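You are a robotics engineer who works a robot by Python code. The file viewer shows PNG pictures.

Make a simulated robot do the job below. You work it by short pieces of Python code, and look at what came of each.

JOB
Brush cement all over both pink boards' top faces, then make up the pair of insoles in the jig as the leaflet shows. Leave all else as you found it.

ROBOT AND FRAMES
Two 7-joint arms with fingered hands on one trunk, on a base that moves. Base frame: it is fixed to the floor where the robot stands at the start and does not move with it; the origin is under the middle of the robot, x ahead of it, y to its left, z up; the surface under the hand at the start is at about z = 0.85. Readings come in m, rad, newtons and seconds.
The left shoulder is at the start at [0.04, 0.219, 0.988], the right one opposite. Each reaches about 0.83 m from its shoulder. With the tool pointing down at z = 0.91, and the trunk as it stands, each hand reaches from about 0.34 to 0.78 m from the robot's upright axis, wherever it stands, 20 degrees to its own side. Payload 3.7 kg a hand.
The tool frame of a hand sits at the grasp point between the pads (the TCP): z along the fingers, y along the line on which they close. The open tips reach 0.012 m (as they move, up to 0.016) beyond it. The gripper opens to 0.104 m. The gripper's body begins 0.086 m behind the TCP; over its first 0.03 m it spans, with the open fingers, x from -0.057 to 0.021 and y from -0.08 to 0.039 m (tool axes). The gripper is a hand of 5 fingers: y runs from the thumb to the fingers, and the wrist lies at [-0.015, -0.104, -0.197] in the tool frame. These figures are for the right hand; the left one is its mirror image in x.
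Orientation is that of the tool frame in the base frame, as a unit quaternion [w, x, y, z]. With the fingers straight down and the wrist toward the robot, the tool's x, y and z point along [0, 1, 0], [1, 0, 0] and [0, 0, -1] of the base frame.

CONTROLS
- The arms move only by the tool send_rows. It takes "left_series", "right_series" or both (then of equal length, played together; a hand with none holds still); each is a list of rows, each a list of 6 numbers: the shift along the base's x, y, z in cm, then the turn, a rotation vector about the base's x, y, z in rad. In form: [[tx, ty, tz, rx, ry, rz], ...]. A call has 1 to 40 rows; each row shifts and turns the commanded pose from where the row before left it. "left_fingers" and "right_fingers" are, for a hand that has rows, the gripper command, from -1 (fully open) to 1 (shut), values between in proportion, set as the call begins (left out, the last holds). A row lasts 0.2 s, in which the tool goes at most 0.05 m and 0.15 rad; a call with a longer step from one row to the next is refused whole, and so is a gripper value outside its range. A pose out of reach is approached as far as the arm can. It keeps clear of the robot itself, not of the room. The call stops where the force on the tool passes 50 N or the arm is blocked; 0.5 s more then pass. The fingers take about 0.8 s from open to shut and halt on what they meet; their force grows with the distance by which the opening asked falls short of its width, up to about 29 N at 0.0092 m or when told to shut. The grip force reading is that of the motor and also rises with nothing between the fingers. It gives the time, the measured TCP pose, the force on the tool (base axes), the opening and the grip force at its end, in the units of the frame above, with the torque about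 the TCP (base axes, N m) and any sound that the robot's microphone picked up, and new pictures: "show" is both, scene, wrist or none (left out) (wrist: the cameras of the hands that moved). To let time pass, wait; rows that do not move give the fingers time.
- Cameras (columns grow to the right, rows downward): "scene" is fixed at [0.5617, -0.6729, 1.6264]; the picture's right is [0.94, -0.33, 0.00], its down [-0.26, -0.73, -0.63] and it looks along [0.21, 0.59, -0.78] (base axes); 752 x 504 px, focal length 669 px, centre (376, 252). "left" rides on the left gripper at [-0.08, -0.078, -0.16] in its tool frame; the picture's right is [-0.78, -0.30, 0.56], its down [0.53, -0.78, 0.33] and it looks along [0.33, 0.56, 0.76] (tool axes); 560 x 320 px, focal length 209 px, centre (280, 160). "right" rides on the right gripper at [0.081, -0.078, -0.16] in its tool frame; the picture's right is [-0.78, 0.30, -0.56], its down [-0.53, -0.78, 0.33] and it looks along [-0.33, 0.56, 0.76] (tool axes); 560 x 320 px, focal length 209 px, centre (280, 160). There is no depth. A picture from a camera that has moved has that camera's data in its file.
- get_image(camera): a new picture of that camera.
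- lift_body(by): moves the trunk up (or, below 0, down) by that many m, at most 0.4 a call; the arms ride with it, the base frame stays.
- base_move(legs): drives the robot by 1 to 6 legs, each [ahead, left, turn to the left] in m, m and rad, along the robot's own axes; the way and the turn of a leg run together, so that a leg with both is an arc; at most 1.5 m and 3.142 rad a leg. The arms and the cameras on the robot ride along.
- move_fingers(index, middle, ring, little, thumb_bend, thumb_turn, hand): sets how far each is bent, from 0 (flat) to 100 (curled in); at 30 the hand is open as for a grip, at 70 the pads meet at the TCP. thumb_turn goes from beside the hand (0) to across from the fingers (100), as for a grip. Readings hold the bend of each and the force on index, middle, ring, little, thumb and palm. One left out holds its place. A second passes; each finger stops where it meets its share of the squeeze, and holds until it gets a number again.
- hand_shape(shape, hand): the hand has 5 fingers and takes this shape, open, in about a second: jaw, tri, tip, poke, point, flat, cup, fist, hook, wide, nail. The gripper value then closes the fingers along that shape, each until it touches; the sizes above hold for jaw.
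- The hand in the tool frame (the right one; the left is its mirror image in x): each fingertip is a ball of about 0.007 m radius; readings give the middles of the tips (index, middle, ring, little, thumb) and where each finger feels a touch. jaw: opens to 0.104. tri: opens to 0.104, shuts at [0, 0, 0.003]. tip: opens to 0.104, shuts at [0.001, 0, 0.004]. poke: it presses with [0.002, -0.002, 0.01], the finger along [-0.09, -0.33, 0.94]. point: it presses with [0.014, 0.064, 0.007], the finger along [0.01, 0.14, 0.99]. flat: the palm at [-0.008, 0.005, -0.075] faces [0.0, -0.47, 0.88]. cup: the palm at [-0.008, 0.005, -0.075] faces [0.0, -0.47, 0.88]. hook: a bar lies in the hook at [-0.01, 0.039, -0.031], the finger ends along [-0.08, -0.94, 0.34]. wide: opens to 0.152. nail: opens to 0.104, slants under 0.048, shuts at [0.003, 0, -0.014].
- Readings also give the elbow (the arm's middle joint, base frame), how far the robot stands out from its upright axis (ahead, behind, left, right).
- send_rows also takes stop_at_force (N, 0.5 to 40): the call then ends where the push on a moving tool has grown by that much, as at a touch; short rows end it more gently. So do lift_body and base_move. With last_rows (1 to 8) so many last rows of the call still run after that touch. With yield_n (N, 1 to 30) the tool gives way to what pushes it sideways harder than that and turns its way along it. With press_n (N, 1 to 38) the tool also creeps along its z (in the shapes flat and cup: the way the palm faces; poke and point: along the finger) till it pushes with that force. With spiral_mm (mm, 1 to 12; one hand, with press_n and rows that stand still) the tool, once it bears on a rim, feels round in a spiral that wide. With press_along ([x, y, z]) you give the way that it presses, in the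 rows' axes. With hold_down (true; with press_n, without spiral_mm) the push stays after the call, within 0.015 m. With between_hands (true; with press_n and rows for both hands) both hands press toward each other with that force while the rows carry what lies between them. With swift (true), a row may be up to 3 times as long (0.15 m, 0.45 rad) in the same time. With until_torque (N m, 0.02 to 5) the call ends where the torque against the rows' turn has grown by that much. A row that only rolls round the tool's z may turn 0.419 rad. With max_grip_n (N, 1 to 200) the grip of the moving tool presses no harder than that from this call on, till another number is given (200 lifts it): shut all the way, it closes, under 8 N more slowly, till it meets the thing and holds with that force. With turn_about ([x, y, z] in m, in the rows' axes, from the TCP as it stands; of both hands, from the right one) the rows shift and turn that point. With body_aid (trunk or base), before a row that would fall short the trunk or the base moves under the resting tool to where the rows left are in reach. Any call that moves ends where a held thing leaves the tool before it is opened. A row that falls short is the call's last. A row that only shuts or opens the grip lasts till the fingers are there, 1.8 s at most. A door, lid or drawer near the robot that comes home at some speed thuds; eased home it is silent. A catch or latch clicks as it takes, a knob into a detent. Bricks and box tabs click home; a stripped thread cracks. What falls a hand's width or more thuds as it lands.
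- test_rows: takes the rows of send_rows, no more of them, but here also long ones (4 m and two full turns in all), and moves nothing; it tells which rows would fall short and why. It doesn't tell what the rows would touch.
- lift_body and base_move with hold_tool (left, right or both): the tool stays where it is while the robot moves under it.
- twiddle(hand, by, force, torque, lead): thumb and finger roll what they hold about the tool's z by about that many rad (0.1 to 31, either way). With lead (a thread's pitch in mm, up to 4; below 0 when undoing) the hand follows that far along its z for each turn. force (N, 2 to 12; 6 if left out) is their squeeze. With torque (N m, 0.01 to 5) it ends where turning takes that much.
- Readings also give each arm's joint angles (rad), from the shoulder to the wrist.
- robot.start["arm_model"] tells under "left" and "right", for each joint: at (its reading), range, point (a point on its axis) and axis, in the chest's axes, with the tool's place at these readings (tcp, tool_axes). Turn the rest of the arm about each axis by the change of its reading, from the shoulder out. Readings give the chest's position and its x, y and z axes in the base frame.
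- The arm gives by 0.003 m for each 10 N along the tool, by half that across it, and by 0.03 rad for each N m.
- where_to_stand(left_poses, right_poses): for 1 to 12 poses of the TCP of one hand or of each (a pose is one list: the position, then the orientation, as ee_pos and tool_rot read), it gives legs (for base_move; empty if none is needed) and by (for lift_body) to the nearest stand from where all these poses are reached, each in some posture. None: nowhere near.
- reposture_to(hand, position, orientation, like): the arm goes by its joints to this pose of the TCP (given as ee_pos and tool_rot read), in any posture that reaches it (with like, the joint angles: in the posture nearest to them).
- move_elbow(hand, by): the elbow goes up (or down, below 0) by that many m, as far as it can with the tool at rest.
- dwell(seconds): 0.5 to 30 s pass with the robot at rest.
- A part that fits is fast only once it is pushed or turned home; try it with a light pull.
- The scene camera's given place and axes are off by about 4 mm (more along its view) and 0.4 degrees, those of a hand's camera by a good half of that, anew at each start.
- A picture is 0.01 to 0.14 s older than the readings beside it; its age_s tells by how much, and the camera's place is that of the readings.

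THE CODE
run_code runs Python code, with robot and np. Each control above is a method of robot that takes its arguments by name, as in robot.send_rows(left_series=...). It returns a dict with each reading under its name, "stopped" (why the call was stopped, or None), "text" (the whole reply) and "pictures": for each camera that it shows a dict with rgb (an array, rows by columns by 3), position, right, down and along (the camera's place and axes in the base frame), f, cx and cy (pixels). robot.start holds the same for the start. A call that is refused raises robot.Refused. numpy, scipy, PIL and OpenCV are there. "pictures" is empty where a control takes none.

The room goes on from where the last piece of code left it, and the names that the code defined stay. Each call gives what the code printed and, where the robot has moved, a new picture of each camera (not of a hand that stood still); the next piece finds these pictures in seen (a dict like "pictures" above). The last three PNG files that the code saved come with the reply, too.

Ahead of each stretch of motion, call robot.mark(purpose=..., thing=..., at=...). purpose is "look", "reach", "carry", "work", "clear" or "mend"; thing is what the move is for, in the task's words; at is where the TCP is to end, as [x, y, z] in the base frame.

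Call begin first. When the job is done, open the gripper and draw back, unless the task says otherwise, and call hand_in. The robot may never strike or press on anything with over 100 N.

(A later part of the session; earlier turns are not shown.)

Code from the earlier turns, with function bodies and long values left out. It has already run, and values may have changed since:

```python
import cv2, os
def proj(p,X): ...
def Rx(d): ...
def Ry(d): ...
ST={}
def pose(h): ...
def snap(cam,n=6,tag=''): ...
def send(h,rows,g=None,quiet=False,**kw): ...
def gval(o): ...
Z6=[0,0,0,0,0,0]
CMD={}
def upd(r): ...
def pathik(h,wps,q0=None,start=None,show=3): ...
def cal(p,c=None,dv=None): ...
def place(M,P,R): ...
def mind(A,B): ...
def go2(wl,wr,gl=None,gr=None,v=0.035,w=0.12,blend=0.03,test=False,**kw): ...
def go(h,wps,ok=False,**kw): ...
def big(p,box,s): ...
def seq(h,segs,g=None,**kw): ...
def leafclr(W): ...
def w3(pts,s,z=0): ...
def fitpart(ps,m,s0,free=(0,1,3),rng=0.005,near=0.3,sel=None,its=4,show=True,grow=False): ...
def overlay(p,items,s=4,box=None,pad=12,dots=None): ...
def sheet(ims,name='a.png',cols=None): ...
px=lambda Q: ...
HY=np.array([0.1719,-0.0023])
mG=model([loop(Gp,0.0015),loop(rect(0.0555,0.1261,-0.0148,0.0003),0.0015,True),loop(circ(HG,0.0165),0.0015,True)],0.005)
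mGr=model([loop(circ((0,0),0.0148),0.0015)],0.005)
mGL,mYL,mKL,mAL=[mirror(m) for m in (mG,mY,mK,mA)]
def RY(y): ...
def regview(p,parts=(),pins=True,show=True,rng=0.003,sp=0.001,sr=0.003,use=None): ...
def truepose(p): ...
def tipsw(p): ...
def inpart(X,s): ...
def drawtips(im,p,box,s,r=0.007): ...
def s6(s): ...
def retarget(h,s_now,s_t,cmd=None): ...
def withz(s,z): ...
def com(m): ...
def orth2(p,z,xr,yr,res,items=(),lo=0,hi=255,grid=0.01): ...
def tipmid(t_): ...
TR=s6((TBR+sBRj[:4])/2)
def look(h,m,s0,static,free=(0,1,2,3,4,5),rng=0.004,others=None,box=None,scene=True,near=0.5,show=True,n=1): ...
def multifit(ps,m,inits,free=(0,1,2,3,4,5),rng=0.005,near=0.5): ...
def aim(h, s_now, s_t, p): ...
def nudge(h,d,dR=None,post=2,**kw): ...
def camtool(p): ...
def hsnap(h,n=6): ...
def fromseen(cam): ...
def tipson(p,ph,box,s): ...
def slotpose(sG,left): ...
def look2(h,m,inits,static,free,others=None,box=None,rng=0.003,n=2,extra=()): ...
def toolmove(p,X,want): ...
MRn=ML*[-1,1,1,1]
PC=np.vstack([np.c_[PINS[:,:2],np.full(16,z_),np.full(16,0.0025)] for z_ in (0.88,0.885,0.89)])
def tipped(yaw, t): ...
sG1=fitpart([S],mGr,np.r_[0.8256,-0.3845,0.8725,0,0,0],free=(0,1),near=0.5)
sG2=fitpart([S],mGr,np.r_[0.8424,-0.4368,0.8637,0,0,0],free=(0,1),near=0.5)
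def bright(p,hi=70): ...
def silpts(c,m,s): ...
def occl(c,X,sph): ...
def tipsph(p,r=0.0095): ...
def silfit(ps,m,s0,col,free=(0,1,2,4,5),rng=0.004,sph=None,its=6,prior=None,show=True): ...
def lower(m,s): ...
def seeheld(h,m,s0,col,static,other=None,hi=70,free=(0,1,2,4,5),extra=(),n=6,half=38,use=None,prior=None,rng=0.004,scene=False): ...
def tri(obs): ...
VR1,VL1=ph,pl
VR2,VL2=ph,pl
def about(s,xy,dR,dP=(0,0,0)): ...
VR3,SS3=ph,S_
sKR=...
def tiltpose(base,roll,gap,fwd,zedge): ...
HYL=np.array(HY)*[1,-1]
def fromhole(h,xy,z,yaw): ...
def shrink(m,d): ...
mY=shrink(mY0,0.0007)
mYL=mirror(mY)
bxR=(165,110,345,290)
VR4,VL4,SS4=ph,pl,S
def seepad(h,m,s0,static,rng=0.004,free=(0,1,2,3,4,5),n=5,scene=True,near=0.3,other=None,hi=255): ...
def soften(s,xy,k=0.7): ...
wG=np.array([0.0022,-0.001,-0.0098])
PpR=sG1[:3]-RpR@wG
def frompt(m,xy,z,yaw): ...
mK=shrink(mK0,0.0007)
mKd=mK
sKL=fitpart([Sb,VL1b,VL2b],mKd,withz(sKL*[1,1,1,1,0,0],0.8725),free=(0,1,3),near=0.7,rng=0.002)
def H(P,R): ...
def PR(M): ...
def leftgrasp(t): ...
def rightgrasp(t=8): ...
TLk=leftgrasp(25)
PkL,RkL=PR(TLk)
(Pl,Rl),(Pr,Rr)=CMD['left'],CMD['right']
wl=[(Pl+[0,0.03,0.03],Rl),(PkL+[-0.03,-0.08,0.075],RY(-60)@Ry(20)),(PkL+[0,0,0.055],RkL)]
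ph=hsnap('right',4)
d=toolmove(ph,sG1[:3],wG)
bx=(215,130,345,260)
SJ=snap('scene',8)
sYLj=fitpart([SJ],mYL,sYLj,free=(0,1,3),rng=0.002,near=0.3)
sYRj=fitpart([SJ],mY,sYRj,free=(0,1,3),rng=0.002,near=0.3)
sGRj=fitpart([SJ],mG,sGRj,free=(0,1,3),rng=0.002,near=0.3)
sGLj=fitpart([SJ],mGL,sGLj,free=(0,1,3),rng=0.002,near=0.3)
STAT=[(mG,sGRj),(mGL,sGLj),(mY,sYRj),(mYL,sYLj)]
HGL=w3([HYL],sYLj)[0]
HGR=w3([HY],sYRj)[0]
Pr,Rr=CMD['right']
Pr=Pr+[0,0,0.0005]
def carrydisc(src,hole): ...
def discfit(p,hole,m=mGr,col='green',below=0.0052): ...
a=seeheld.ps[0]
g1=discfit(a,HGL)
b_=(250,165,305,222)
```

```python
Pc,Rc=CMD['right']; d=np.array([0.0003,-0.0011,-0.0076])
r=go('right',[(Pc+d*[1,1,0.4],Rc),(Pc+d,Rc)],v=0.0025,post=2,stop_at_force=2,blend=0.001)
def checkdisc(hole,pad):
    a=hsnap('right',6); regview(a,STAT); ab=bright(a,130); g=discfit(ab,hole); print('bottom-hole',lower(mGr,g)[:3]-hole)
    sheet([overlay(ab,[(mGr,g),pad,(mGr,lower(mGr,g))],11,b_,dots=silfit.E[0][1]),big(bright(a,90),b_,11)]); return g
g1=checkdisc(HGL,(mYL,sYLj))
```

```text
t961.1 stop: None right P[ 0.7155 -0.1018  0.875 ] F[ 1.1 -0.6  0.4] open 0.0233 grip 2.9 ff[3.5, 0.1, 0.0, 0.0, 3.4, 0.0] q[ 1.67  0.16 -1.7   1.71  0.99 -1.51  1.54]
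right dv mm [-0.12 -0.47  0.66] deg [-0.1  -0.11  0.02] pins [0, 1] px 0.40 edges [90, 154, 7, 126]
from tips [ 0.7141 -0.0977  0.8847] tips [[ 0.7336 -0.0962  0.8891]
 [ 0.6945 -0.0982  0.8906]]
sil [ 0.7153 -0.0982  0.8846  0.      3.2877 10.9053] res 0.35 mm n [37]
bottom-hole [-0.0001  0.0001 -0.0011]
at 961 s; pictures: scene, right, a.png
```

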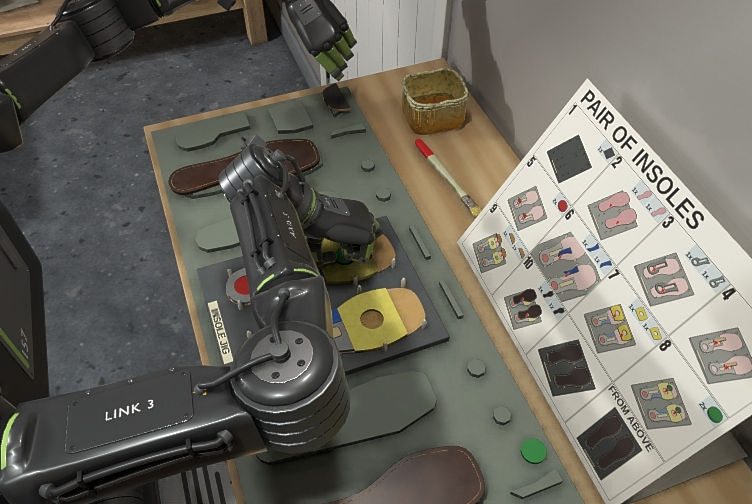

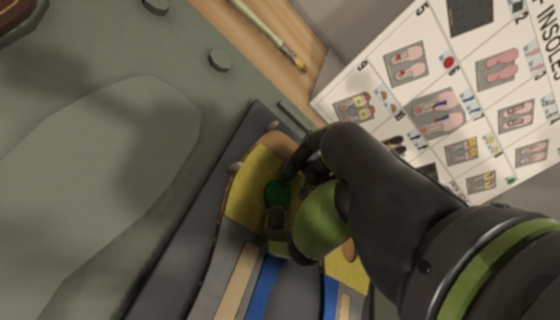

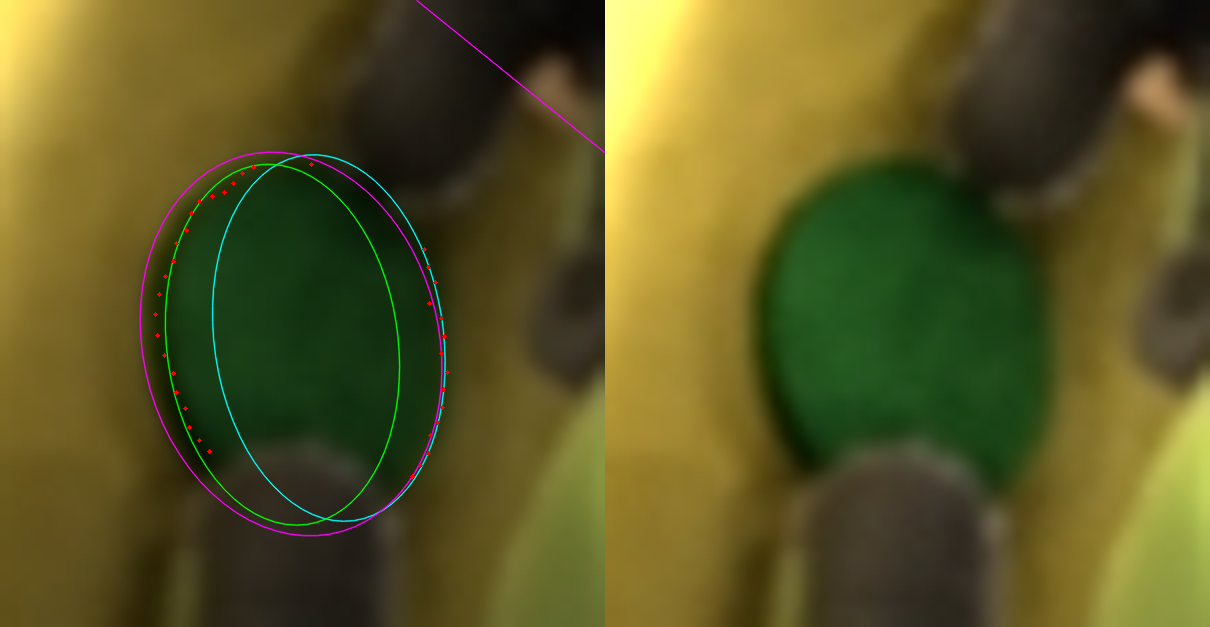

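```python
def release(h,op,thing,up=0.03):
    Pc,Rc=CMD.get(h) or pose(h)
    robot.mark(purpose='clear',thing=thing,at=list(Pc+[0,0,up]))
    k=(up*100-0.43)/2.6
    rows=[[0,0,0.03,0,0,0],Z6,[0,0,0.1,0,0,0],[0,0,0.3,0,0,0],[0,0,0.8*k,0,0,0],[0,0,1.1*k,0,0,0],[0,0,0.7*k,0,0,0]]
    r=send(h,rows,gval(op),max_grip_n=200); CMD[h]=(Pc+[0,0,up],Rc)
release('right',0.035,'green disc')
ph=hsnap('right',5); regview(ph,STAT); S_=snap('scene',5)
sG1j=multifit([bright(ph,130),bright(S_,130)],mGr,[np.r_[HGL,0,0,0],np.r_[HGL+[0,0,0.003],0,0,-6]],free=(0,1,2,4,5),rng=0.003)
sheet([overlay(bright(ph,130),[(mGr,sG1j)],600,pad=25),overlay(bright(S_,130),[(mGr,sG1j)],600,pad=15)])
```

```text
t963.5 stop: None right P[ 0.7155 -0.1002  0.9067] F[-0.1  0.4  0. ] open 0.0357 grip 0.0 ff[0.1, 0.0, 0.0, 0.0, 0.0, 0.0] q[ 1.74  0.17 -1.66  1.7   1.07 -1.53  1.51]
right dv mm [ 0.66 -0.34  1.02] deg [-0.13  0.25 -0.01] pins [0, 1, 9] px 0.25 edges [101, 173, 6, 200]
score 79 [ 0.7143 -0.0978  0.8814  0.     -4.5964  1.541 ]
at 964 s; pictures: scene, right, a.png
```

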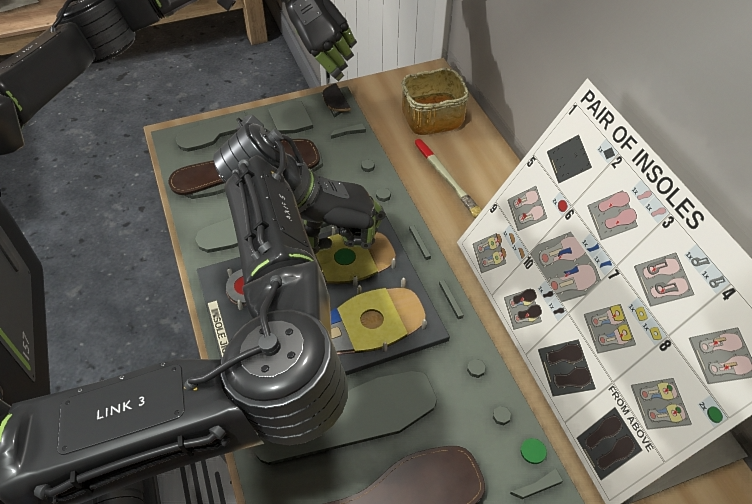

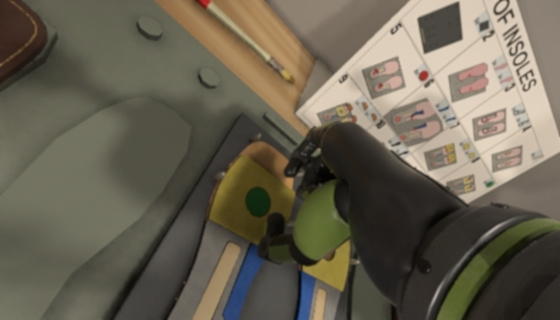

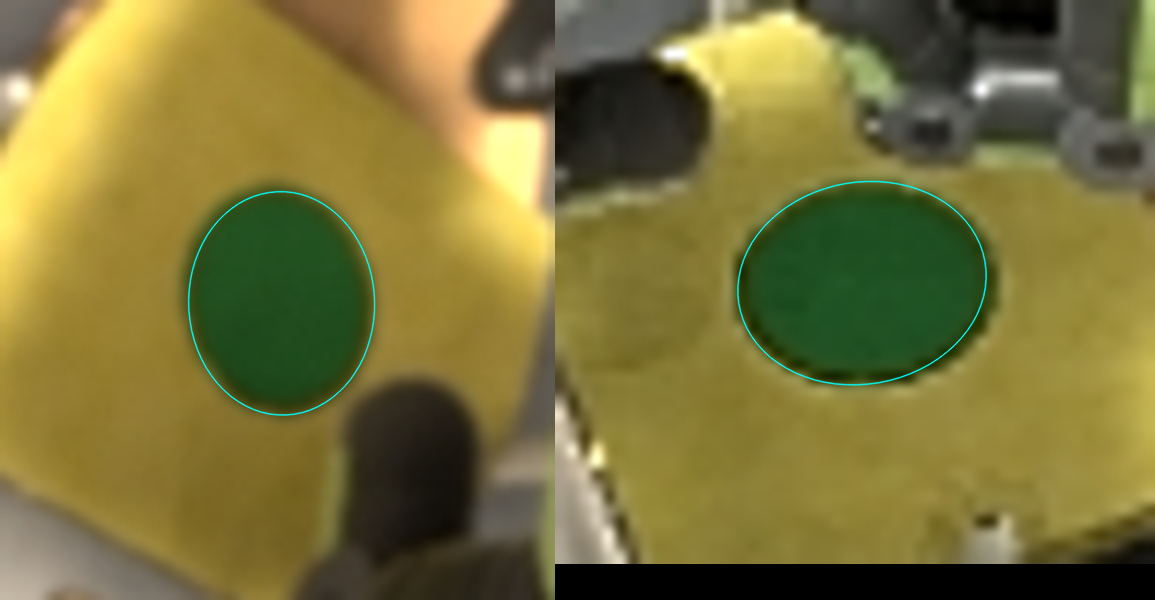

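```python
RpR=RY(0)@Ry(-6); wG=np.array([0.0022,-0.001,-0.0095]); PpR=sG2[:3]-RpR@wG
print(leafclr(place(MRn,PpR,RpR)))
Pr,Rr=CMD['right']; offR=np.array([-0.001,0.001,0.0])
robot.mark(purpose='reach',thing='green disc',at=list(PpR))
r=seq('right',[([(Pr+[0.015,-0.05,0.02],Rr),(PpR+offR+[-0.005,0.01,0.06],RpR),(PpR+offR+[0,0,0.03],RpR)],dict(v=0.035)),([(PpR+offR+[0,0,0.013],RpR)],dict(v=0.008))])
ph=hsnap('right',4); regview(ph,[(mGr,sG2)],pins=False); d=toolmove(ph,sG2[:3],wG); print(d,ph['tips'][[0,4]])
Pr,Rr=CMD['right']
if np.abs(d[:2]).max()<0.005:
    r=go('right',[(Pr+d*[1,1,0.4],Rr),(Pr+d,Rr)],v=0.004,post=1,stop_at_force=2.5,blend=0.003)
    ph=hsnap('right',4); regview(ph,[(mGr,sG2)],pins=False); d=toolmove(ph,sG2[:3],wG); print(d,np.round(tipsw(ph)[[0,4]]-sG2[:3],4))
S_=snap('scene',6)
x=fitpart([S_],mGr,np.r_[HGL,0,0,0],free=(0,1,4,5),rng=0.002,near=1)
sheet([drawtips(overlay(bright(ph,150),[(mGr,sG2)],5,bx),ph,bx,5),big(S_,(320,235,370,278),14)])
```

```text
0.02044045275304437
t967.2 stop: None right P[ 0.842  -0.4405  0.8664] F[-0.6  0.5  0.8] open 0.0357 grip 0.1 ff[0.0, 0.0, 0.0, 0.0, 0.0, 0.1] q[ 1.65  0.86 -1.71  1.5   1.1  -1.05  0.77]
right dv mm [-0.23  0.77 -0.8 ] deg [0.01 0.   0.  ] pins [] px 0.00 edges [49]
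[ 0.0008 -0.0012 -0.011 ] [[ 0.0017  0.0255 -0.0136]
 [ 0.0018 -0.0261 -0.0147]]
t968.5 stop: None right P[ 0.843  -0.4414  0.8543] F[-0.3 -0.4 -0.4] open 0.0357 grip 0.2 ff[0.0, 0.0, 0.0, 0.0, 0.0, 0.1] q[ 1.62  0.86 -1.72  1.49  1.08 -1.03  0.78]
right dv mm [ 0.11  0.16 -0.37] deg [ 0.01 -0.   -0.  ] pins [] px 0.00 edges [49]
[ 0.0002 -0.0005 -0.0006] [[ 0.0263  0.0004  0.0051]
 [-0.0253  0.0007  0.0056]]
pose [ 0.715  -0.0979  0.8808  0.     -1.222   6.2549] res 0.45 mm n [61]
at 969 s; pictures: scene, right, a.png
```

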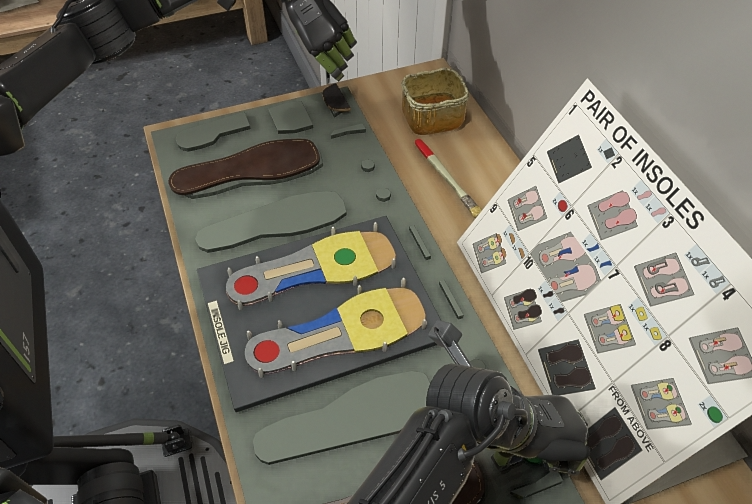

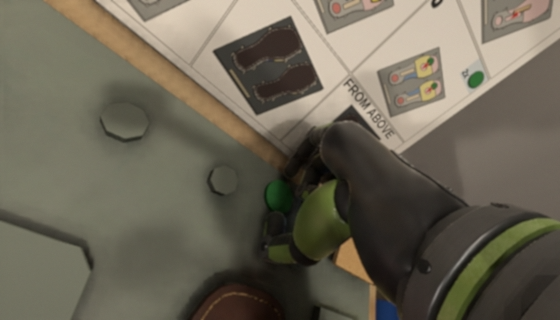

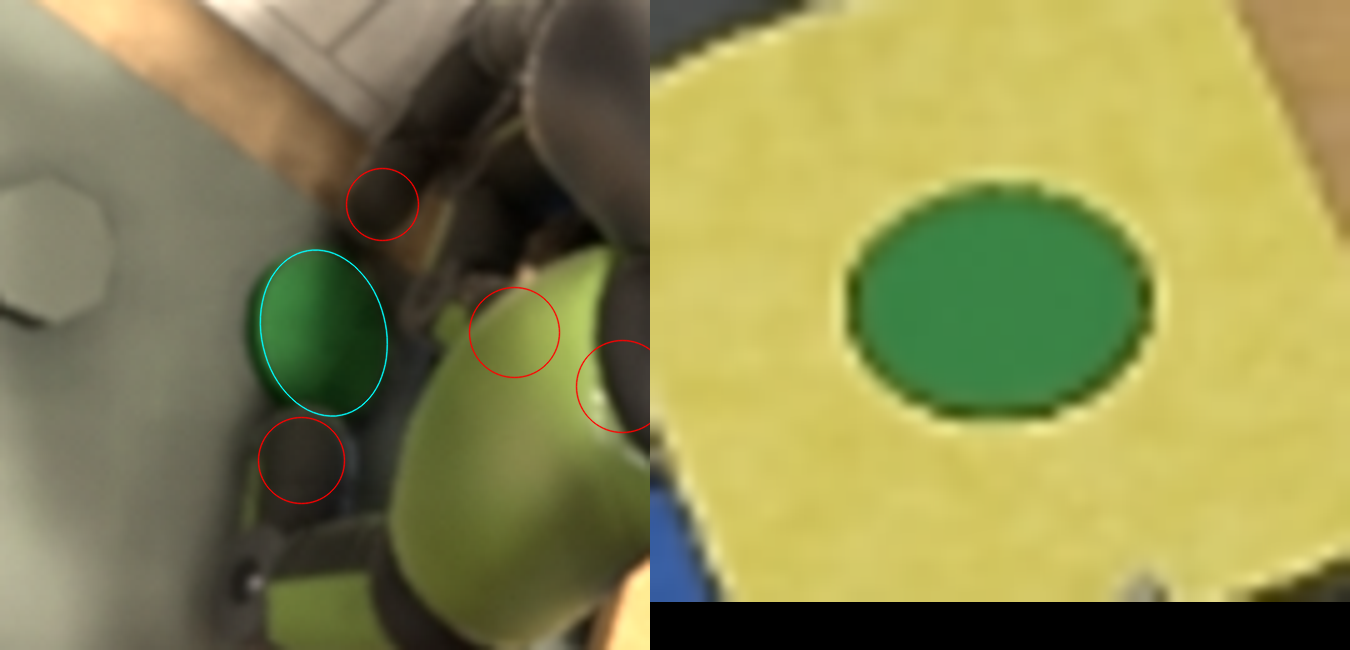

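```python
Pr,Rr=CMD['right']
r=send('right',[[0,0,-0.05,0,0,0],Z6,Z6],1.0,max_grip_n=5); Pr=Pr+[0,0,-0.0005]; CMD['right']=(Pr,Rr)
if ST['right_opening']>0.018:
    Rq=RY(2)@Ry(-8); Pq=HGR+[0,0,0.012]+Rq@Rr.T@(Pr-sG2[:3])
    robot.mark(purpose='carry',thing='green disc',at=list(Pq-[0,0,0.008]))
    go('right',[(Pr+[0,0,0.02],Rr)],v=0.008)
    if ST['right_opening']>0.018:
        seq('right',[([(Pr+[-0.01,0.02,0.055],Rr),(Pq+[0.01,-0.03,0.03],Rq),(Pq+[0,0,0.014],Rq)],dict(v=0.033)),([(Pq,Rq)],dict(v=0.006))])
        g2=checkdisc(HGR,(mY,sYRj))
```

```text
t970.2 stop: None right P[ 0.8421 -0.4405  0.8557] F[-0.7  0.   2.2] open 0.0233 grip 5.0 ff[5.2, 0.0, 0.0, 0.0, 6.1, 0.1] q[ 1.62  0.86 -1.72  1.49  1.08 -1.03  0.78]
t971.3 stop: None right P[ 0.8422 -0.4409  0.8746] F[-0.6 -0.2  0.2] open 0.0229 grip 5.3 ff[4.6, 0.1, 0.0, 0.0, 4.6, 0.1] q[ 1.65  0.86 -1.7   1.5   1.11 -1.06  0.75]
t974.5 stop: None right P[ 0.7197 -0.2139  0.8838] F[0.1 0.8 0. ] open 0.0232 grip 4.9 ff[6.3, 0.0, 0.0, 0.0, 6.1, 0.0] q[ 1.71  0.48 -1.7   1.93  0.99 -1.5   1.43]
right dv mm [-0.89 -0.08  0.38] deg [-0.56  0.02 -0.01] pins [0, 1, 4, 5, 12, 13] px 0.44 edges [130, 158, 121, 237]
from tips [ 0.7172 -0.2095  0.8919] tips [[ 0.7372 -0.2076  0.8967]
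 [ 0.697  -0.2098  0.8974]]
sil [ 0.7178 -0.2092  0.8919  0.      0.023   2.1098] res 0.26 mm n [32]
bottom-hole [0.0004 0.0005 0.0061]
at 975 s; pictures: scene, right, a.png
```

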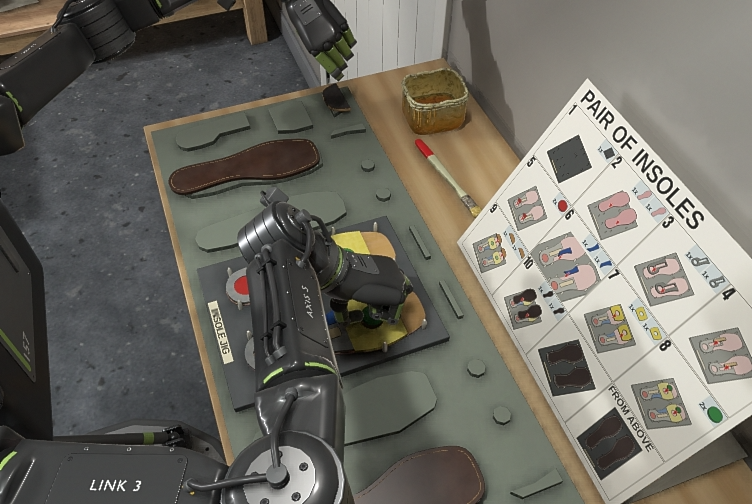

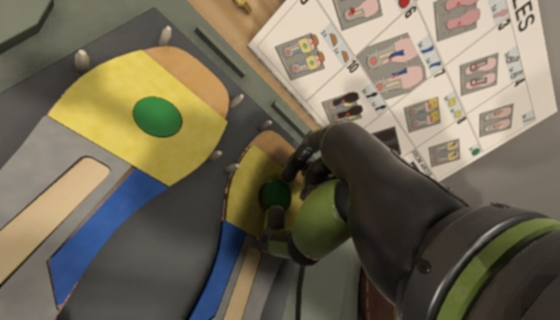

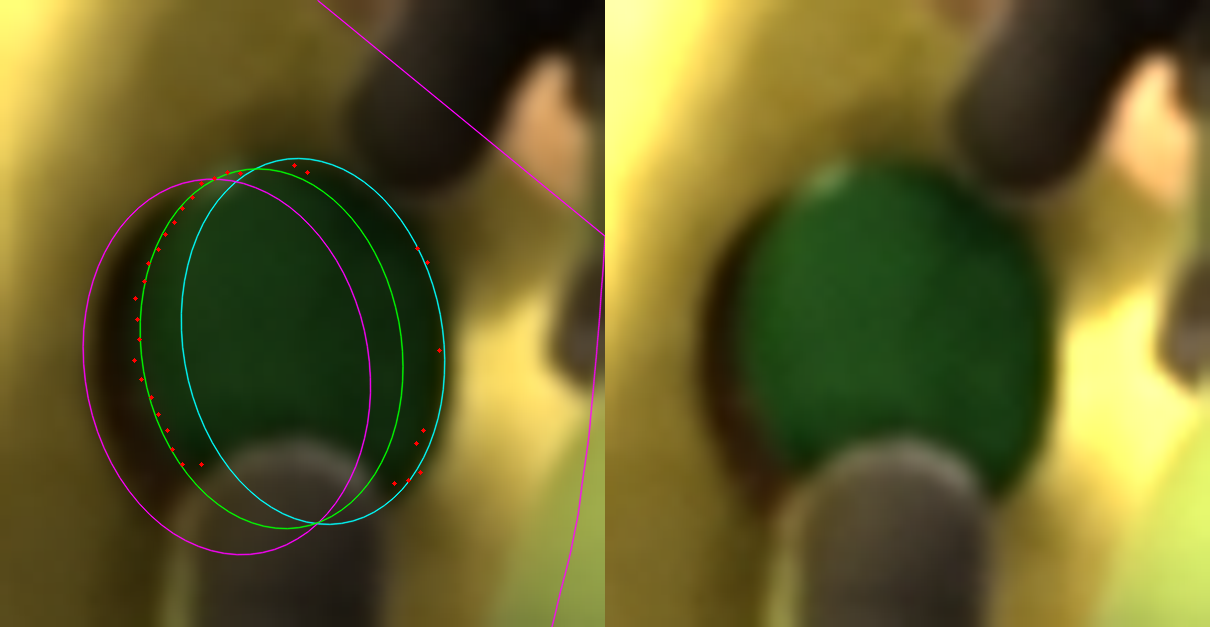

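```python
Pc,Rc=CMD['right']; d=np.array([0.0001,-0.0003,-0.0078])
r=go('right',[(Pc+d*[1,1,0.4],Rc),(Pc+d,Rc)],v=0.0025,post=2,stop_at_force=2,blend=0.001)
g2=checkdisc(HGR,(mY,sYRj))
```

```text
t976.1 stop: None right P[ 0.7189 -0.2129  0.8757] F[-0.8 -0.9  0.6] open 0.0232 grip 5.2 ff[6.3, 0.0, 0.0, 0.1, 6.1, 0.0] q[ 1.7   0.48 -1.73  1.93  0.97 -1.48  1.44]
right dv mm [ 1.07  0.59 -0.78] deg [-0.4  -0.01 -0.01] pins [0, 1, 4, 5, 13] px 0.29 edges [113, 157, 122, 241]
from tips [ 0.717  -0.2091  0.8838] tips [[ 0.737  -0.2072  0.8886]
 [ 0.6969 -0.2094  0.8893]]
sil [ 0.7187 -0.2109  0.8838  0.      1.2497  8.4173] res 0.42 mm n [39]
bottom-hole [ 0.0013 -0.0006 -0.002 ]
at 976 s; pictures: scene, right, a.png
```

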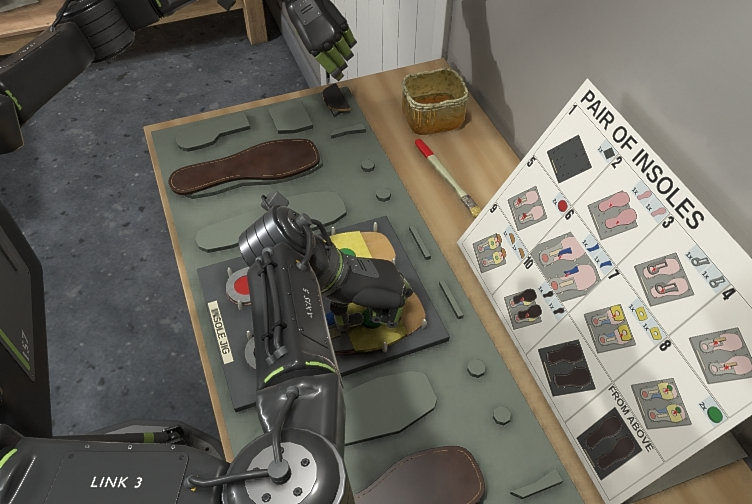

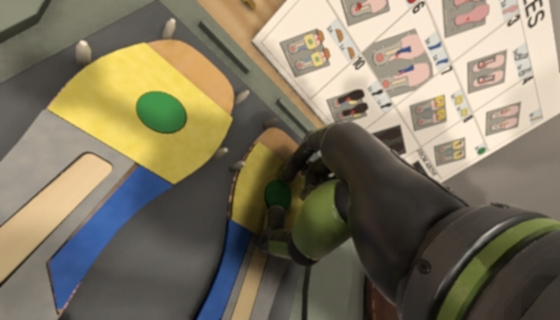

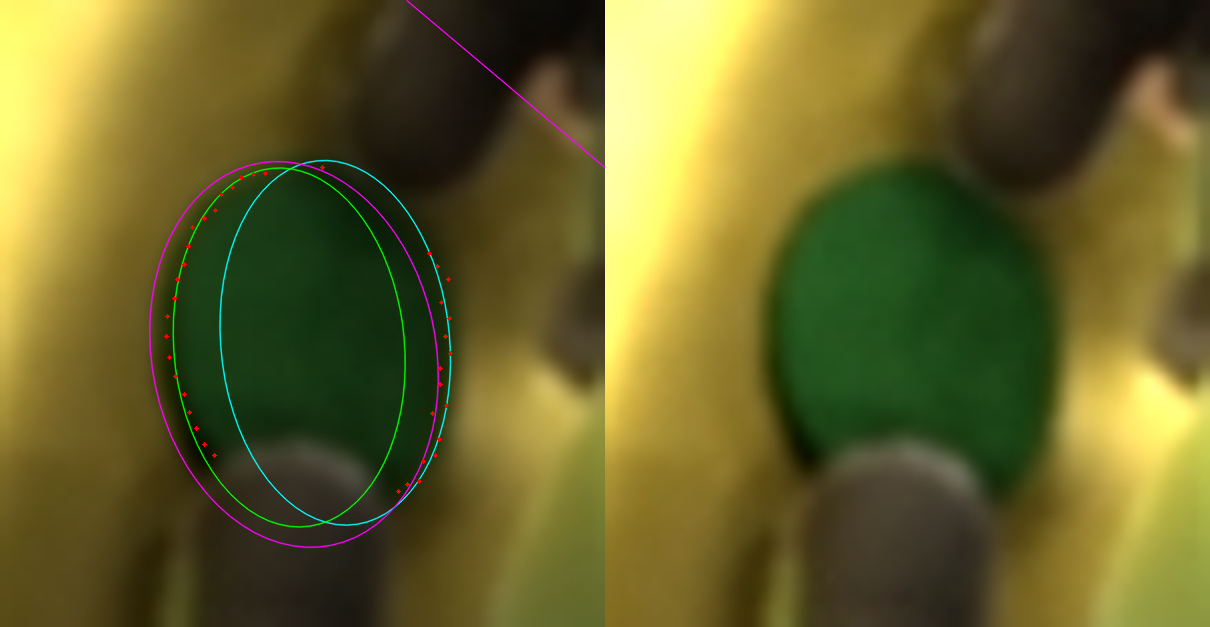

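```python
release('right',0.035,'green disc')
ph=hsnap('right',5); regview(ph,STAT); S_=snap('scene',5)
sG2j=multifit([bright(ph,130),bright(S_,130)],mGr,[np.r_[HGR,0,0,0],np.r_[HGR+[0,0,0.003],0,0,-6]],free=(0,1,2,4,5),rng=0.003)
sKR=fitpart([VR1,VR2,VR3,VR4],mK,withz(sKR,0.8725)+[0.001,0,0,0,0,0],free=(0,1,3),near=0.3,rng=0.004,its=7); print(w3([com(mK)[0]],sKR))
sheet([overlay(bright(ph,130),[(mGr,sG2j)],500,pad=25),overlay(bright(S_,130),[(mGr,sG2j)],500,pad=15),overlay(VR1,[(mK,sKR)],500,dots=fitpart.E[0][1]),overlay(VR4,[(mK,sKR)],500,dots=fitpart.E[3][1])],cols=2)
```

```text
t978.5 stop: None right P[ 0.7205 -0.215   0.9059] F[ 0.4 -0.3  0.5] open 0.0355 grip 0.1 ff[0.0, 0.0, 0.0, 0.0, 0.0, 0.1] q[ 1.75  0.48 -1.68  1.93  1.04 -1.52  1.4 ]
right dv mm [-0.32  0.15 -0.36] deg [-0.11  0.18  0.09] pins [0, 1, 4, 5, 12, 13] px 0.42 edges [149, 171, 192, 233]
score 79 [ 0.7163 -0.2094  0.8815  0.     -2.8133 -1.433 ]
pose [ 0.6051 -0.5606  0.8725  1.909   0.      0.    ] res 0.16 mm n [95, 73, 77, 69] 
[[ 0.8282 -0.5536  0.8725]]
at 979 s; pictures: scene, right, a.png
```

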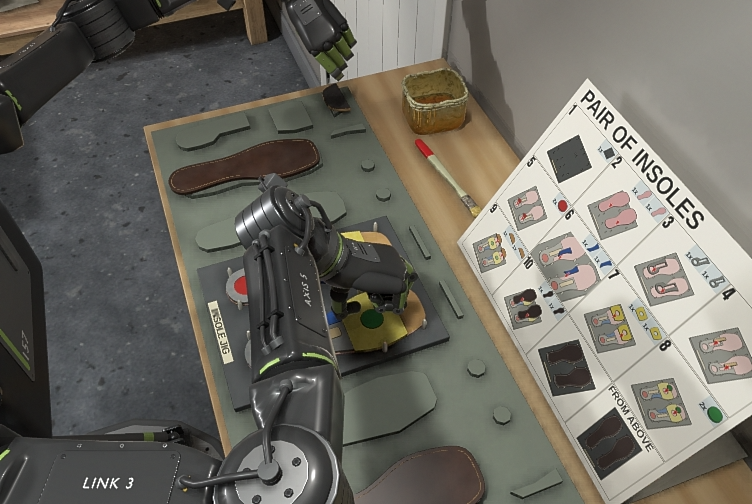

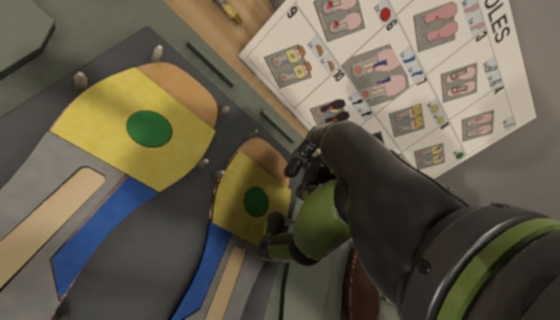

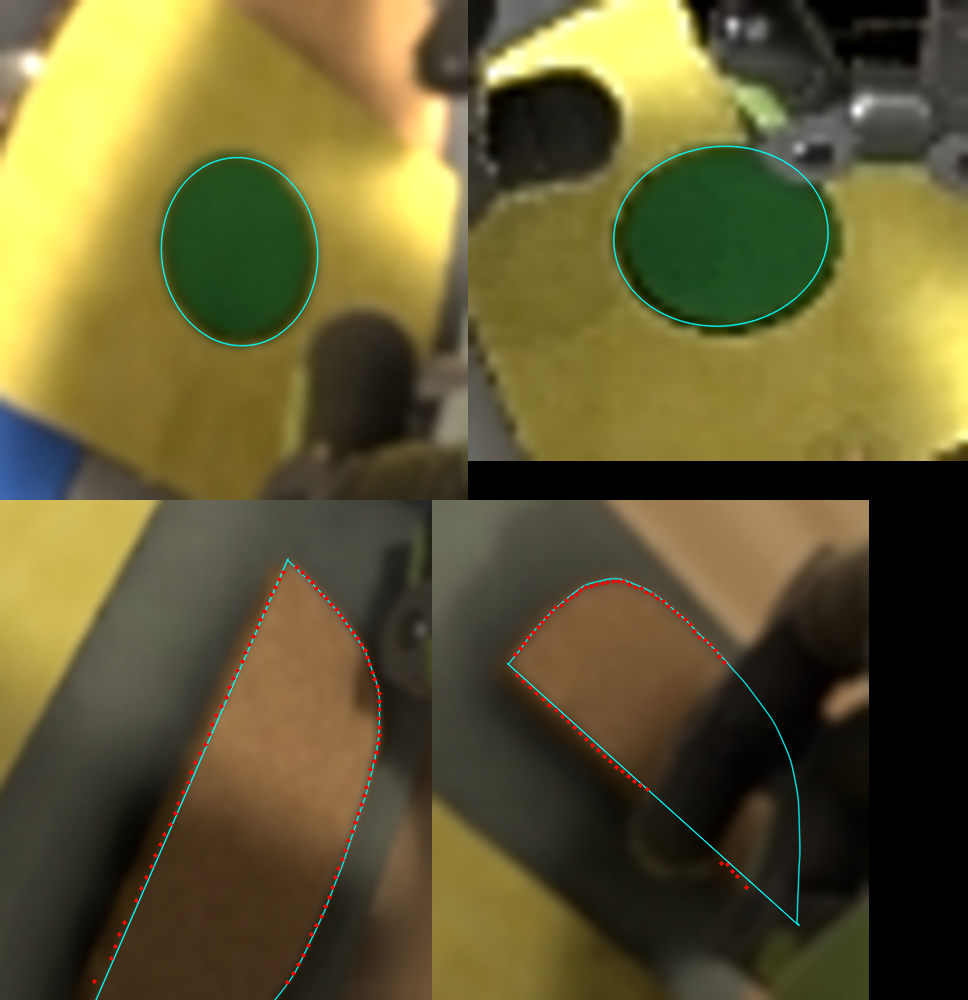

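```python
GK=np.array([0.2252,-0.0005]); wK=np.array([0.0025,-0.001,-0.0098])
RpR=RY(sKR[3])@Ry(-8); PpR=w3([GK],sKR)[0]-RpR@wK
print(leafclr(place(MRn,PpR,RpR)),mind(place(MRn,w3([GK],withz(TR,0.882))[0]-RY(1.7)@Ry(-8)@wK,RY(1.7)@Ry(-8)),PC))
robot.mark(purpose='reach',thing='cork toes',at=list(PpR))
r=upd(robot.hand_shape(shape='tip',hand='left'))
(Pl,Rl),(Pr,Rr)=CMD['left'],CMD['right']; offR=np.array([-0.001,0.0005,0.0])
go2([(PkL+[0,0,0.035],RkL)],[(Pr+[0.015,-0.05,0.02],Rr),(PpR+offR+[-0.005,0.02,0.055],RpR),(PpR+offR+[0,0,0.03],RpR)],gl=gval(0.088),gr=gval(0.041))
go2([(PkL+[0,0,0.022],RkL)],[(PpR+offR+[0,0,0.013],RpR)],v=0.008)
ph=hsnap('right',4); regview(ph,[(mK,sKR)],pins=False); dR_=toolmove(ph,w3([GK],sKR)[0],wK); print(dR_,ph['tips'][[0,4]])
pl=hsnap('left',6); plb=bright(pl,130); regview(plb,[(mKd,sKL)],pins=False); print(np.round(inpart(tipsw(plb)[[0,4]],sKL),4))
S_=snap('scene',6)
bxL=(235,110,415,290)
sheet([drawtips(overlay(plb,[(mKd,sKL)],4,bxL),plb,bxL,4),drawtips(overlay(ph,[(mK,sKR)],4,bxR),ph,bxR,4)])
```

```text
0.04424303403269236 0.008386759721917731
t982.8 stop: None
left P[0.8153 0.2582 0.9084] F[ 0.1 -0.3  0.6] open 0.0887 grip 0.1 ff[0.0, 0.0, 0.0, 0.0, 0.1, 0.0] q[ 1.34  0.96 -1.03  0.99  1.91 -1.4  -1.7 ]
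right P[ 0.832  -0.5577  0.8905] F[ 0.2  0.8 -0.7] open 0.0412 grip 0.1 ff[0.0, 0.0, 0.0, 0.0, 0.0, 0.0] q[ 1.69  1.05 -1.7   1.4   1.27 -0.98  0.38]
t983.9 stop: None
left P[0.8153 0.2598 0.8957] F[-0.2 -0.5 -0.7] open 0.0887 grip 0.1 ff[0.0, 0.0, 0.0, 0.0, 0.0, 0.0] q[ 1.31  0.96 -1.02  0.98  1.91 -1.38 -1.72]
right P[ 0.8318 -0.5575  0.8736] F[0.3 1.4 0.5] open 0.0412 grip 0.1 ff[0.1, 0.0, 0.0, 0.1, 0.0, 0.1] q[ 1.66  1.06 -1.7   1.4   1.25 -0.95  0.4 ]
right dv mm [-1.05  0.2  -0.09] deg [-0.04  0.06  0.01] pins [] px 0.00 edges [93]
[ 0.0011 -0.0002 -0.0117] [[ 0.0019  0.0286 -0.0134]
 [ 0.0023 -0.0272 -0.0153]]
left dv mm [-0.96 -1.    1.09] deg [-0.07 -0.04  0.04] pins [] px 0.00 edges [99]
[[ 0.2171  0.0515  0.02  ]
 [ 0.2162 -0.0514  0.0219]]
at 984 s; pictures: scene, right, left, a.png
```

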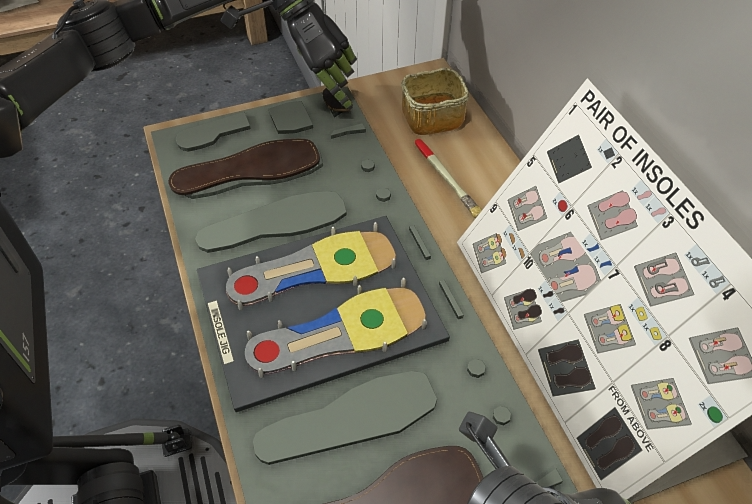

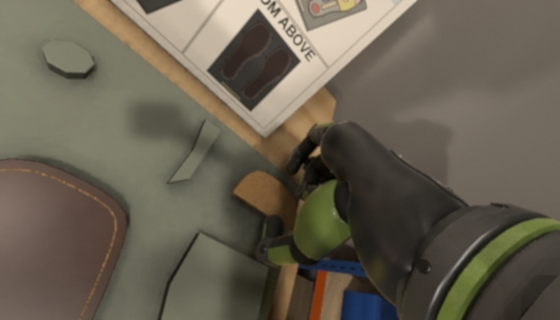

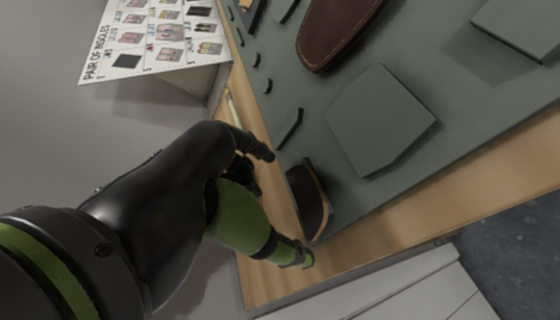

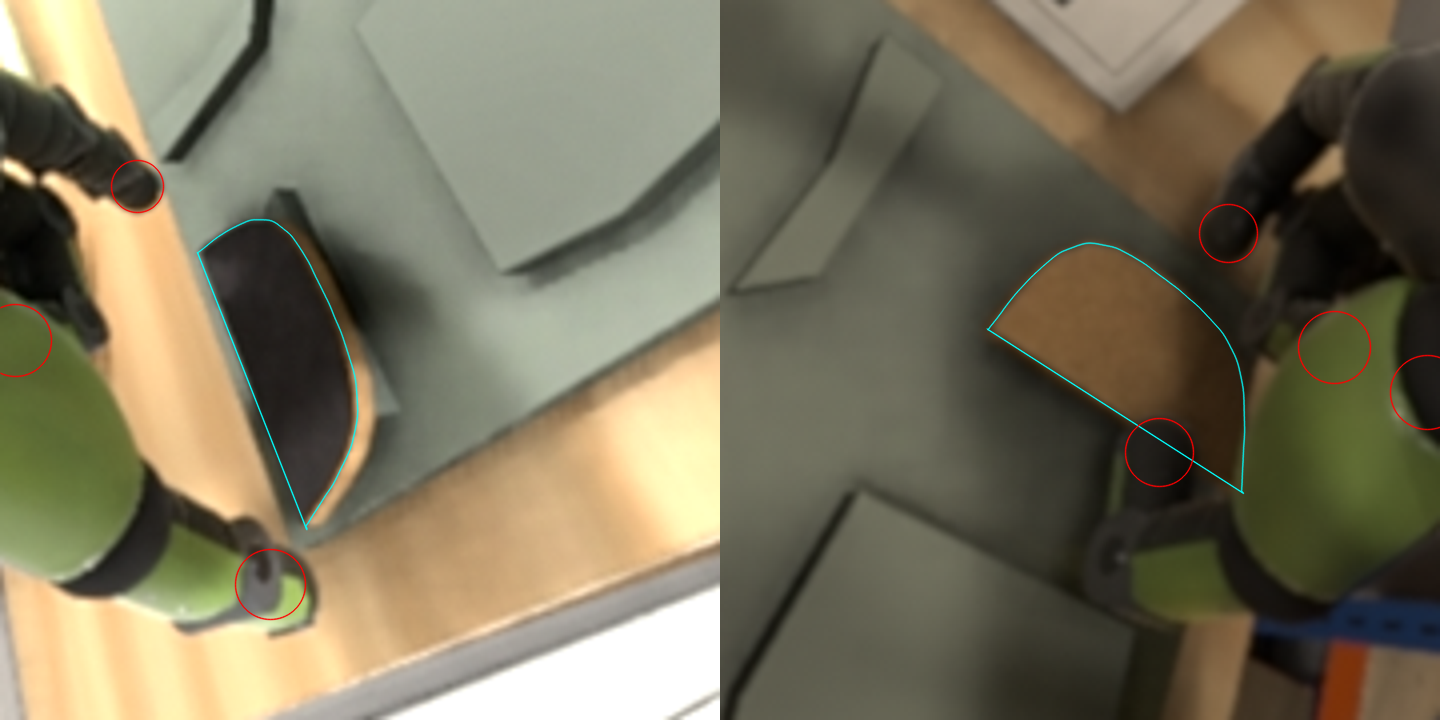

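```python
(Pl,Rl),(Pr,Rr)=CMD['left'],CMD['right']; dL_=np.array([0,0.0007,-0.0232]); Rl2=Rx(-1)@Rl
r=go2([(Pl+dL_*[1,1,0.5],Rl2),(Pl+dL_,Rl2)],[(Pr+dR_*[1,1,0.5],Rr),(Pr+dR_,Rr)],gl=gval(0.083),v=0.004,blend=0.004,stop_at_force=2.5)
ph=hsnap('right',4); regview(ph,[(mK,sKR)],pins=False); print(np.round(inpart(tipsw(ph)[[0,4]],sKR),4))
pl=hsnap('left',6); plb=bright(pl,130); regview(plb,[(mKd,sKL)],pins=False); print(np.round(inpart(tipsw(plb)[[0,4]],sKL),4),plb['dv'][:3])
S_=snap('scene',6); c=cal(S_); im=overlay(bright(S_,150),[(mKd,sKL)],9,(305,60,385,130))
for X in tipsw(plb)[[0,4]]:
    u_=proj(c,X); cv2.circle(im,tuple(np.round((u_-[305,60])*9).astype(int)),int(9*0.007*669/((X-c['position'])@c['along'])),(255,0,0),1)
sheet([drawtips(overlay(plb,[(mKd,sKL)],4,bxL),plb,bxL,4),drawtips(overlay(ph,[(mK,sKR)],4,bxR),ph,bxR,4),im],cols=2)
```

```text
t985.8 stop: None
left P[0.8147 0.2569 0.8709] F[ 0.2 -0.4  0.8] open 0.0829 grip 0.1 ff[0.0, 0.1, 0.1, 0.0, 0.1, 0.0] q[ 1.26  0.95 -1.01  0.97  1.93 -1.35 -1.76]
right P[ 0.8308 -0.5584  0.863 ] F[0.2 0.1 0.5] open 0.0412 grip 0.1 ff[0.0, 0.1, 0.1, 0.0, 0.0, 0.1] q[ 1.63  1.05 -1.71  1.4   1.24 -0.92  0.41]
right dv mm [ 1.34  0.28 -0.16] deg [ 0.02  0.02 -0.02] pins [] px 0.00 edges [80]
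[[0.2542 0.0002 0.0036]
 [0.1984 0.0007 0.0049]]
left dv mm [ 0.09 -1.16  0.14] deg [-0.42  0.02  0.18] pins [] px 0.00 edges [111]
[[ 0.2153  0.0507 -0.0023]
 [ 0.2159 -0.0471 -0.0043]] [ 0.0001 -0.0012  0.0001]
at 986 s; pictures: scene, right, left, a.png
```

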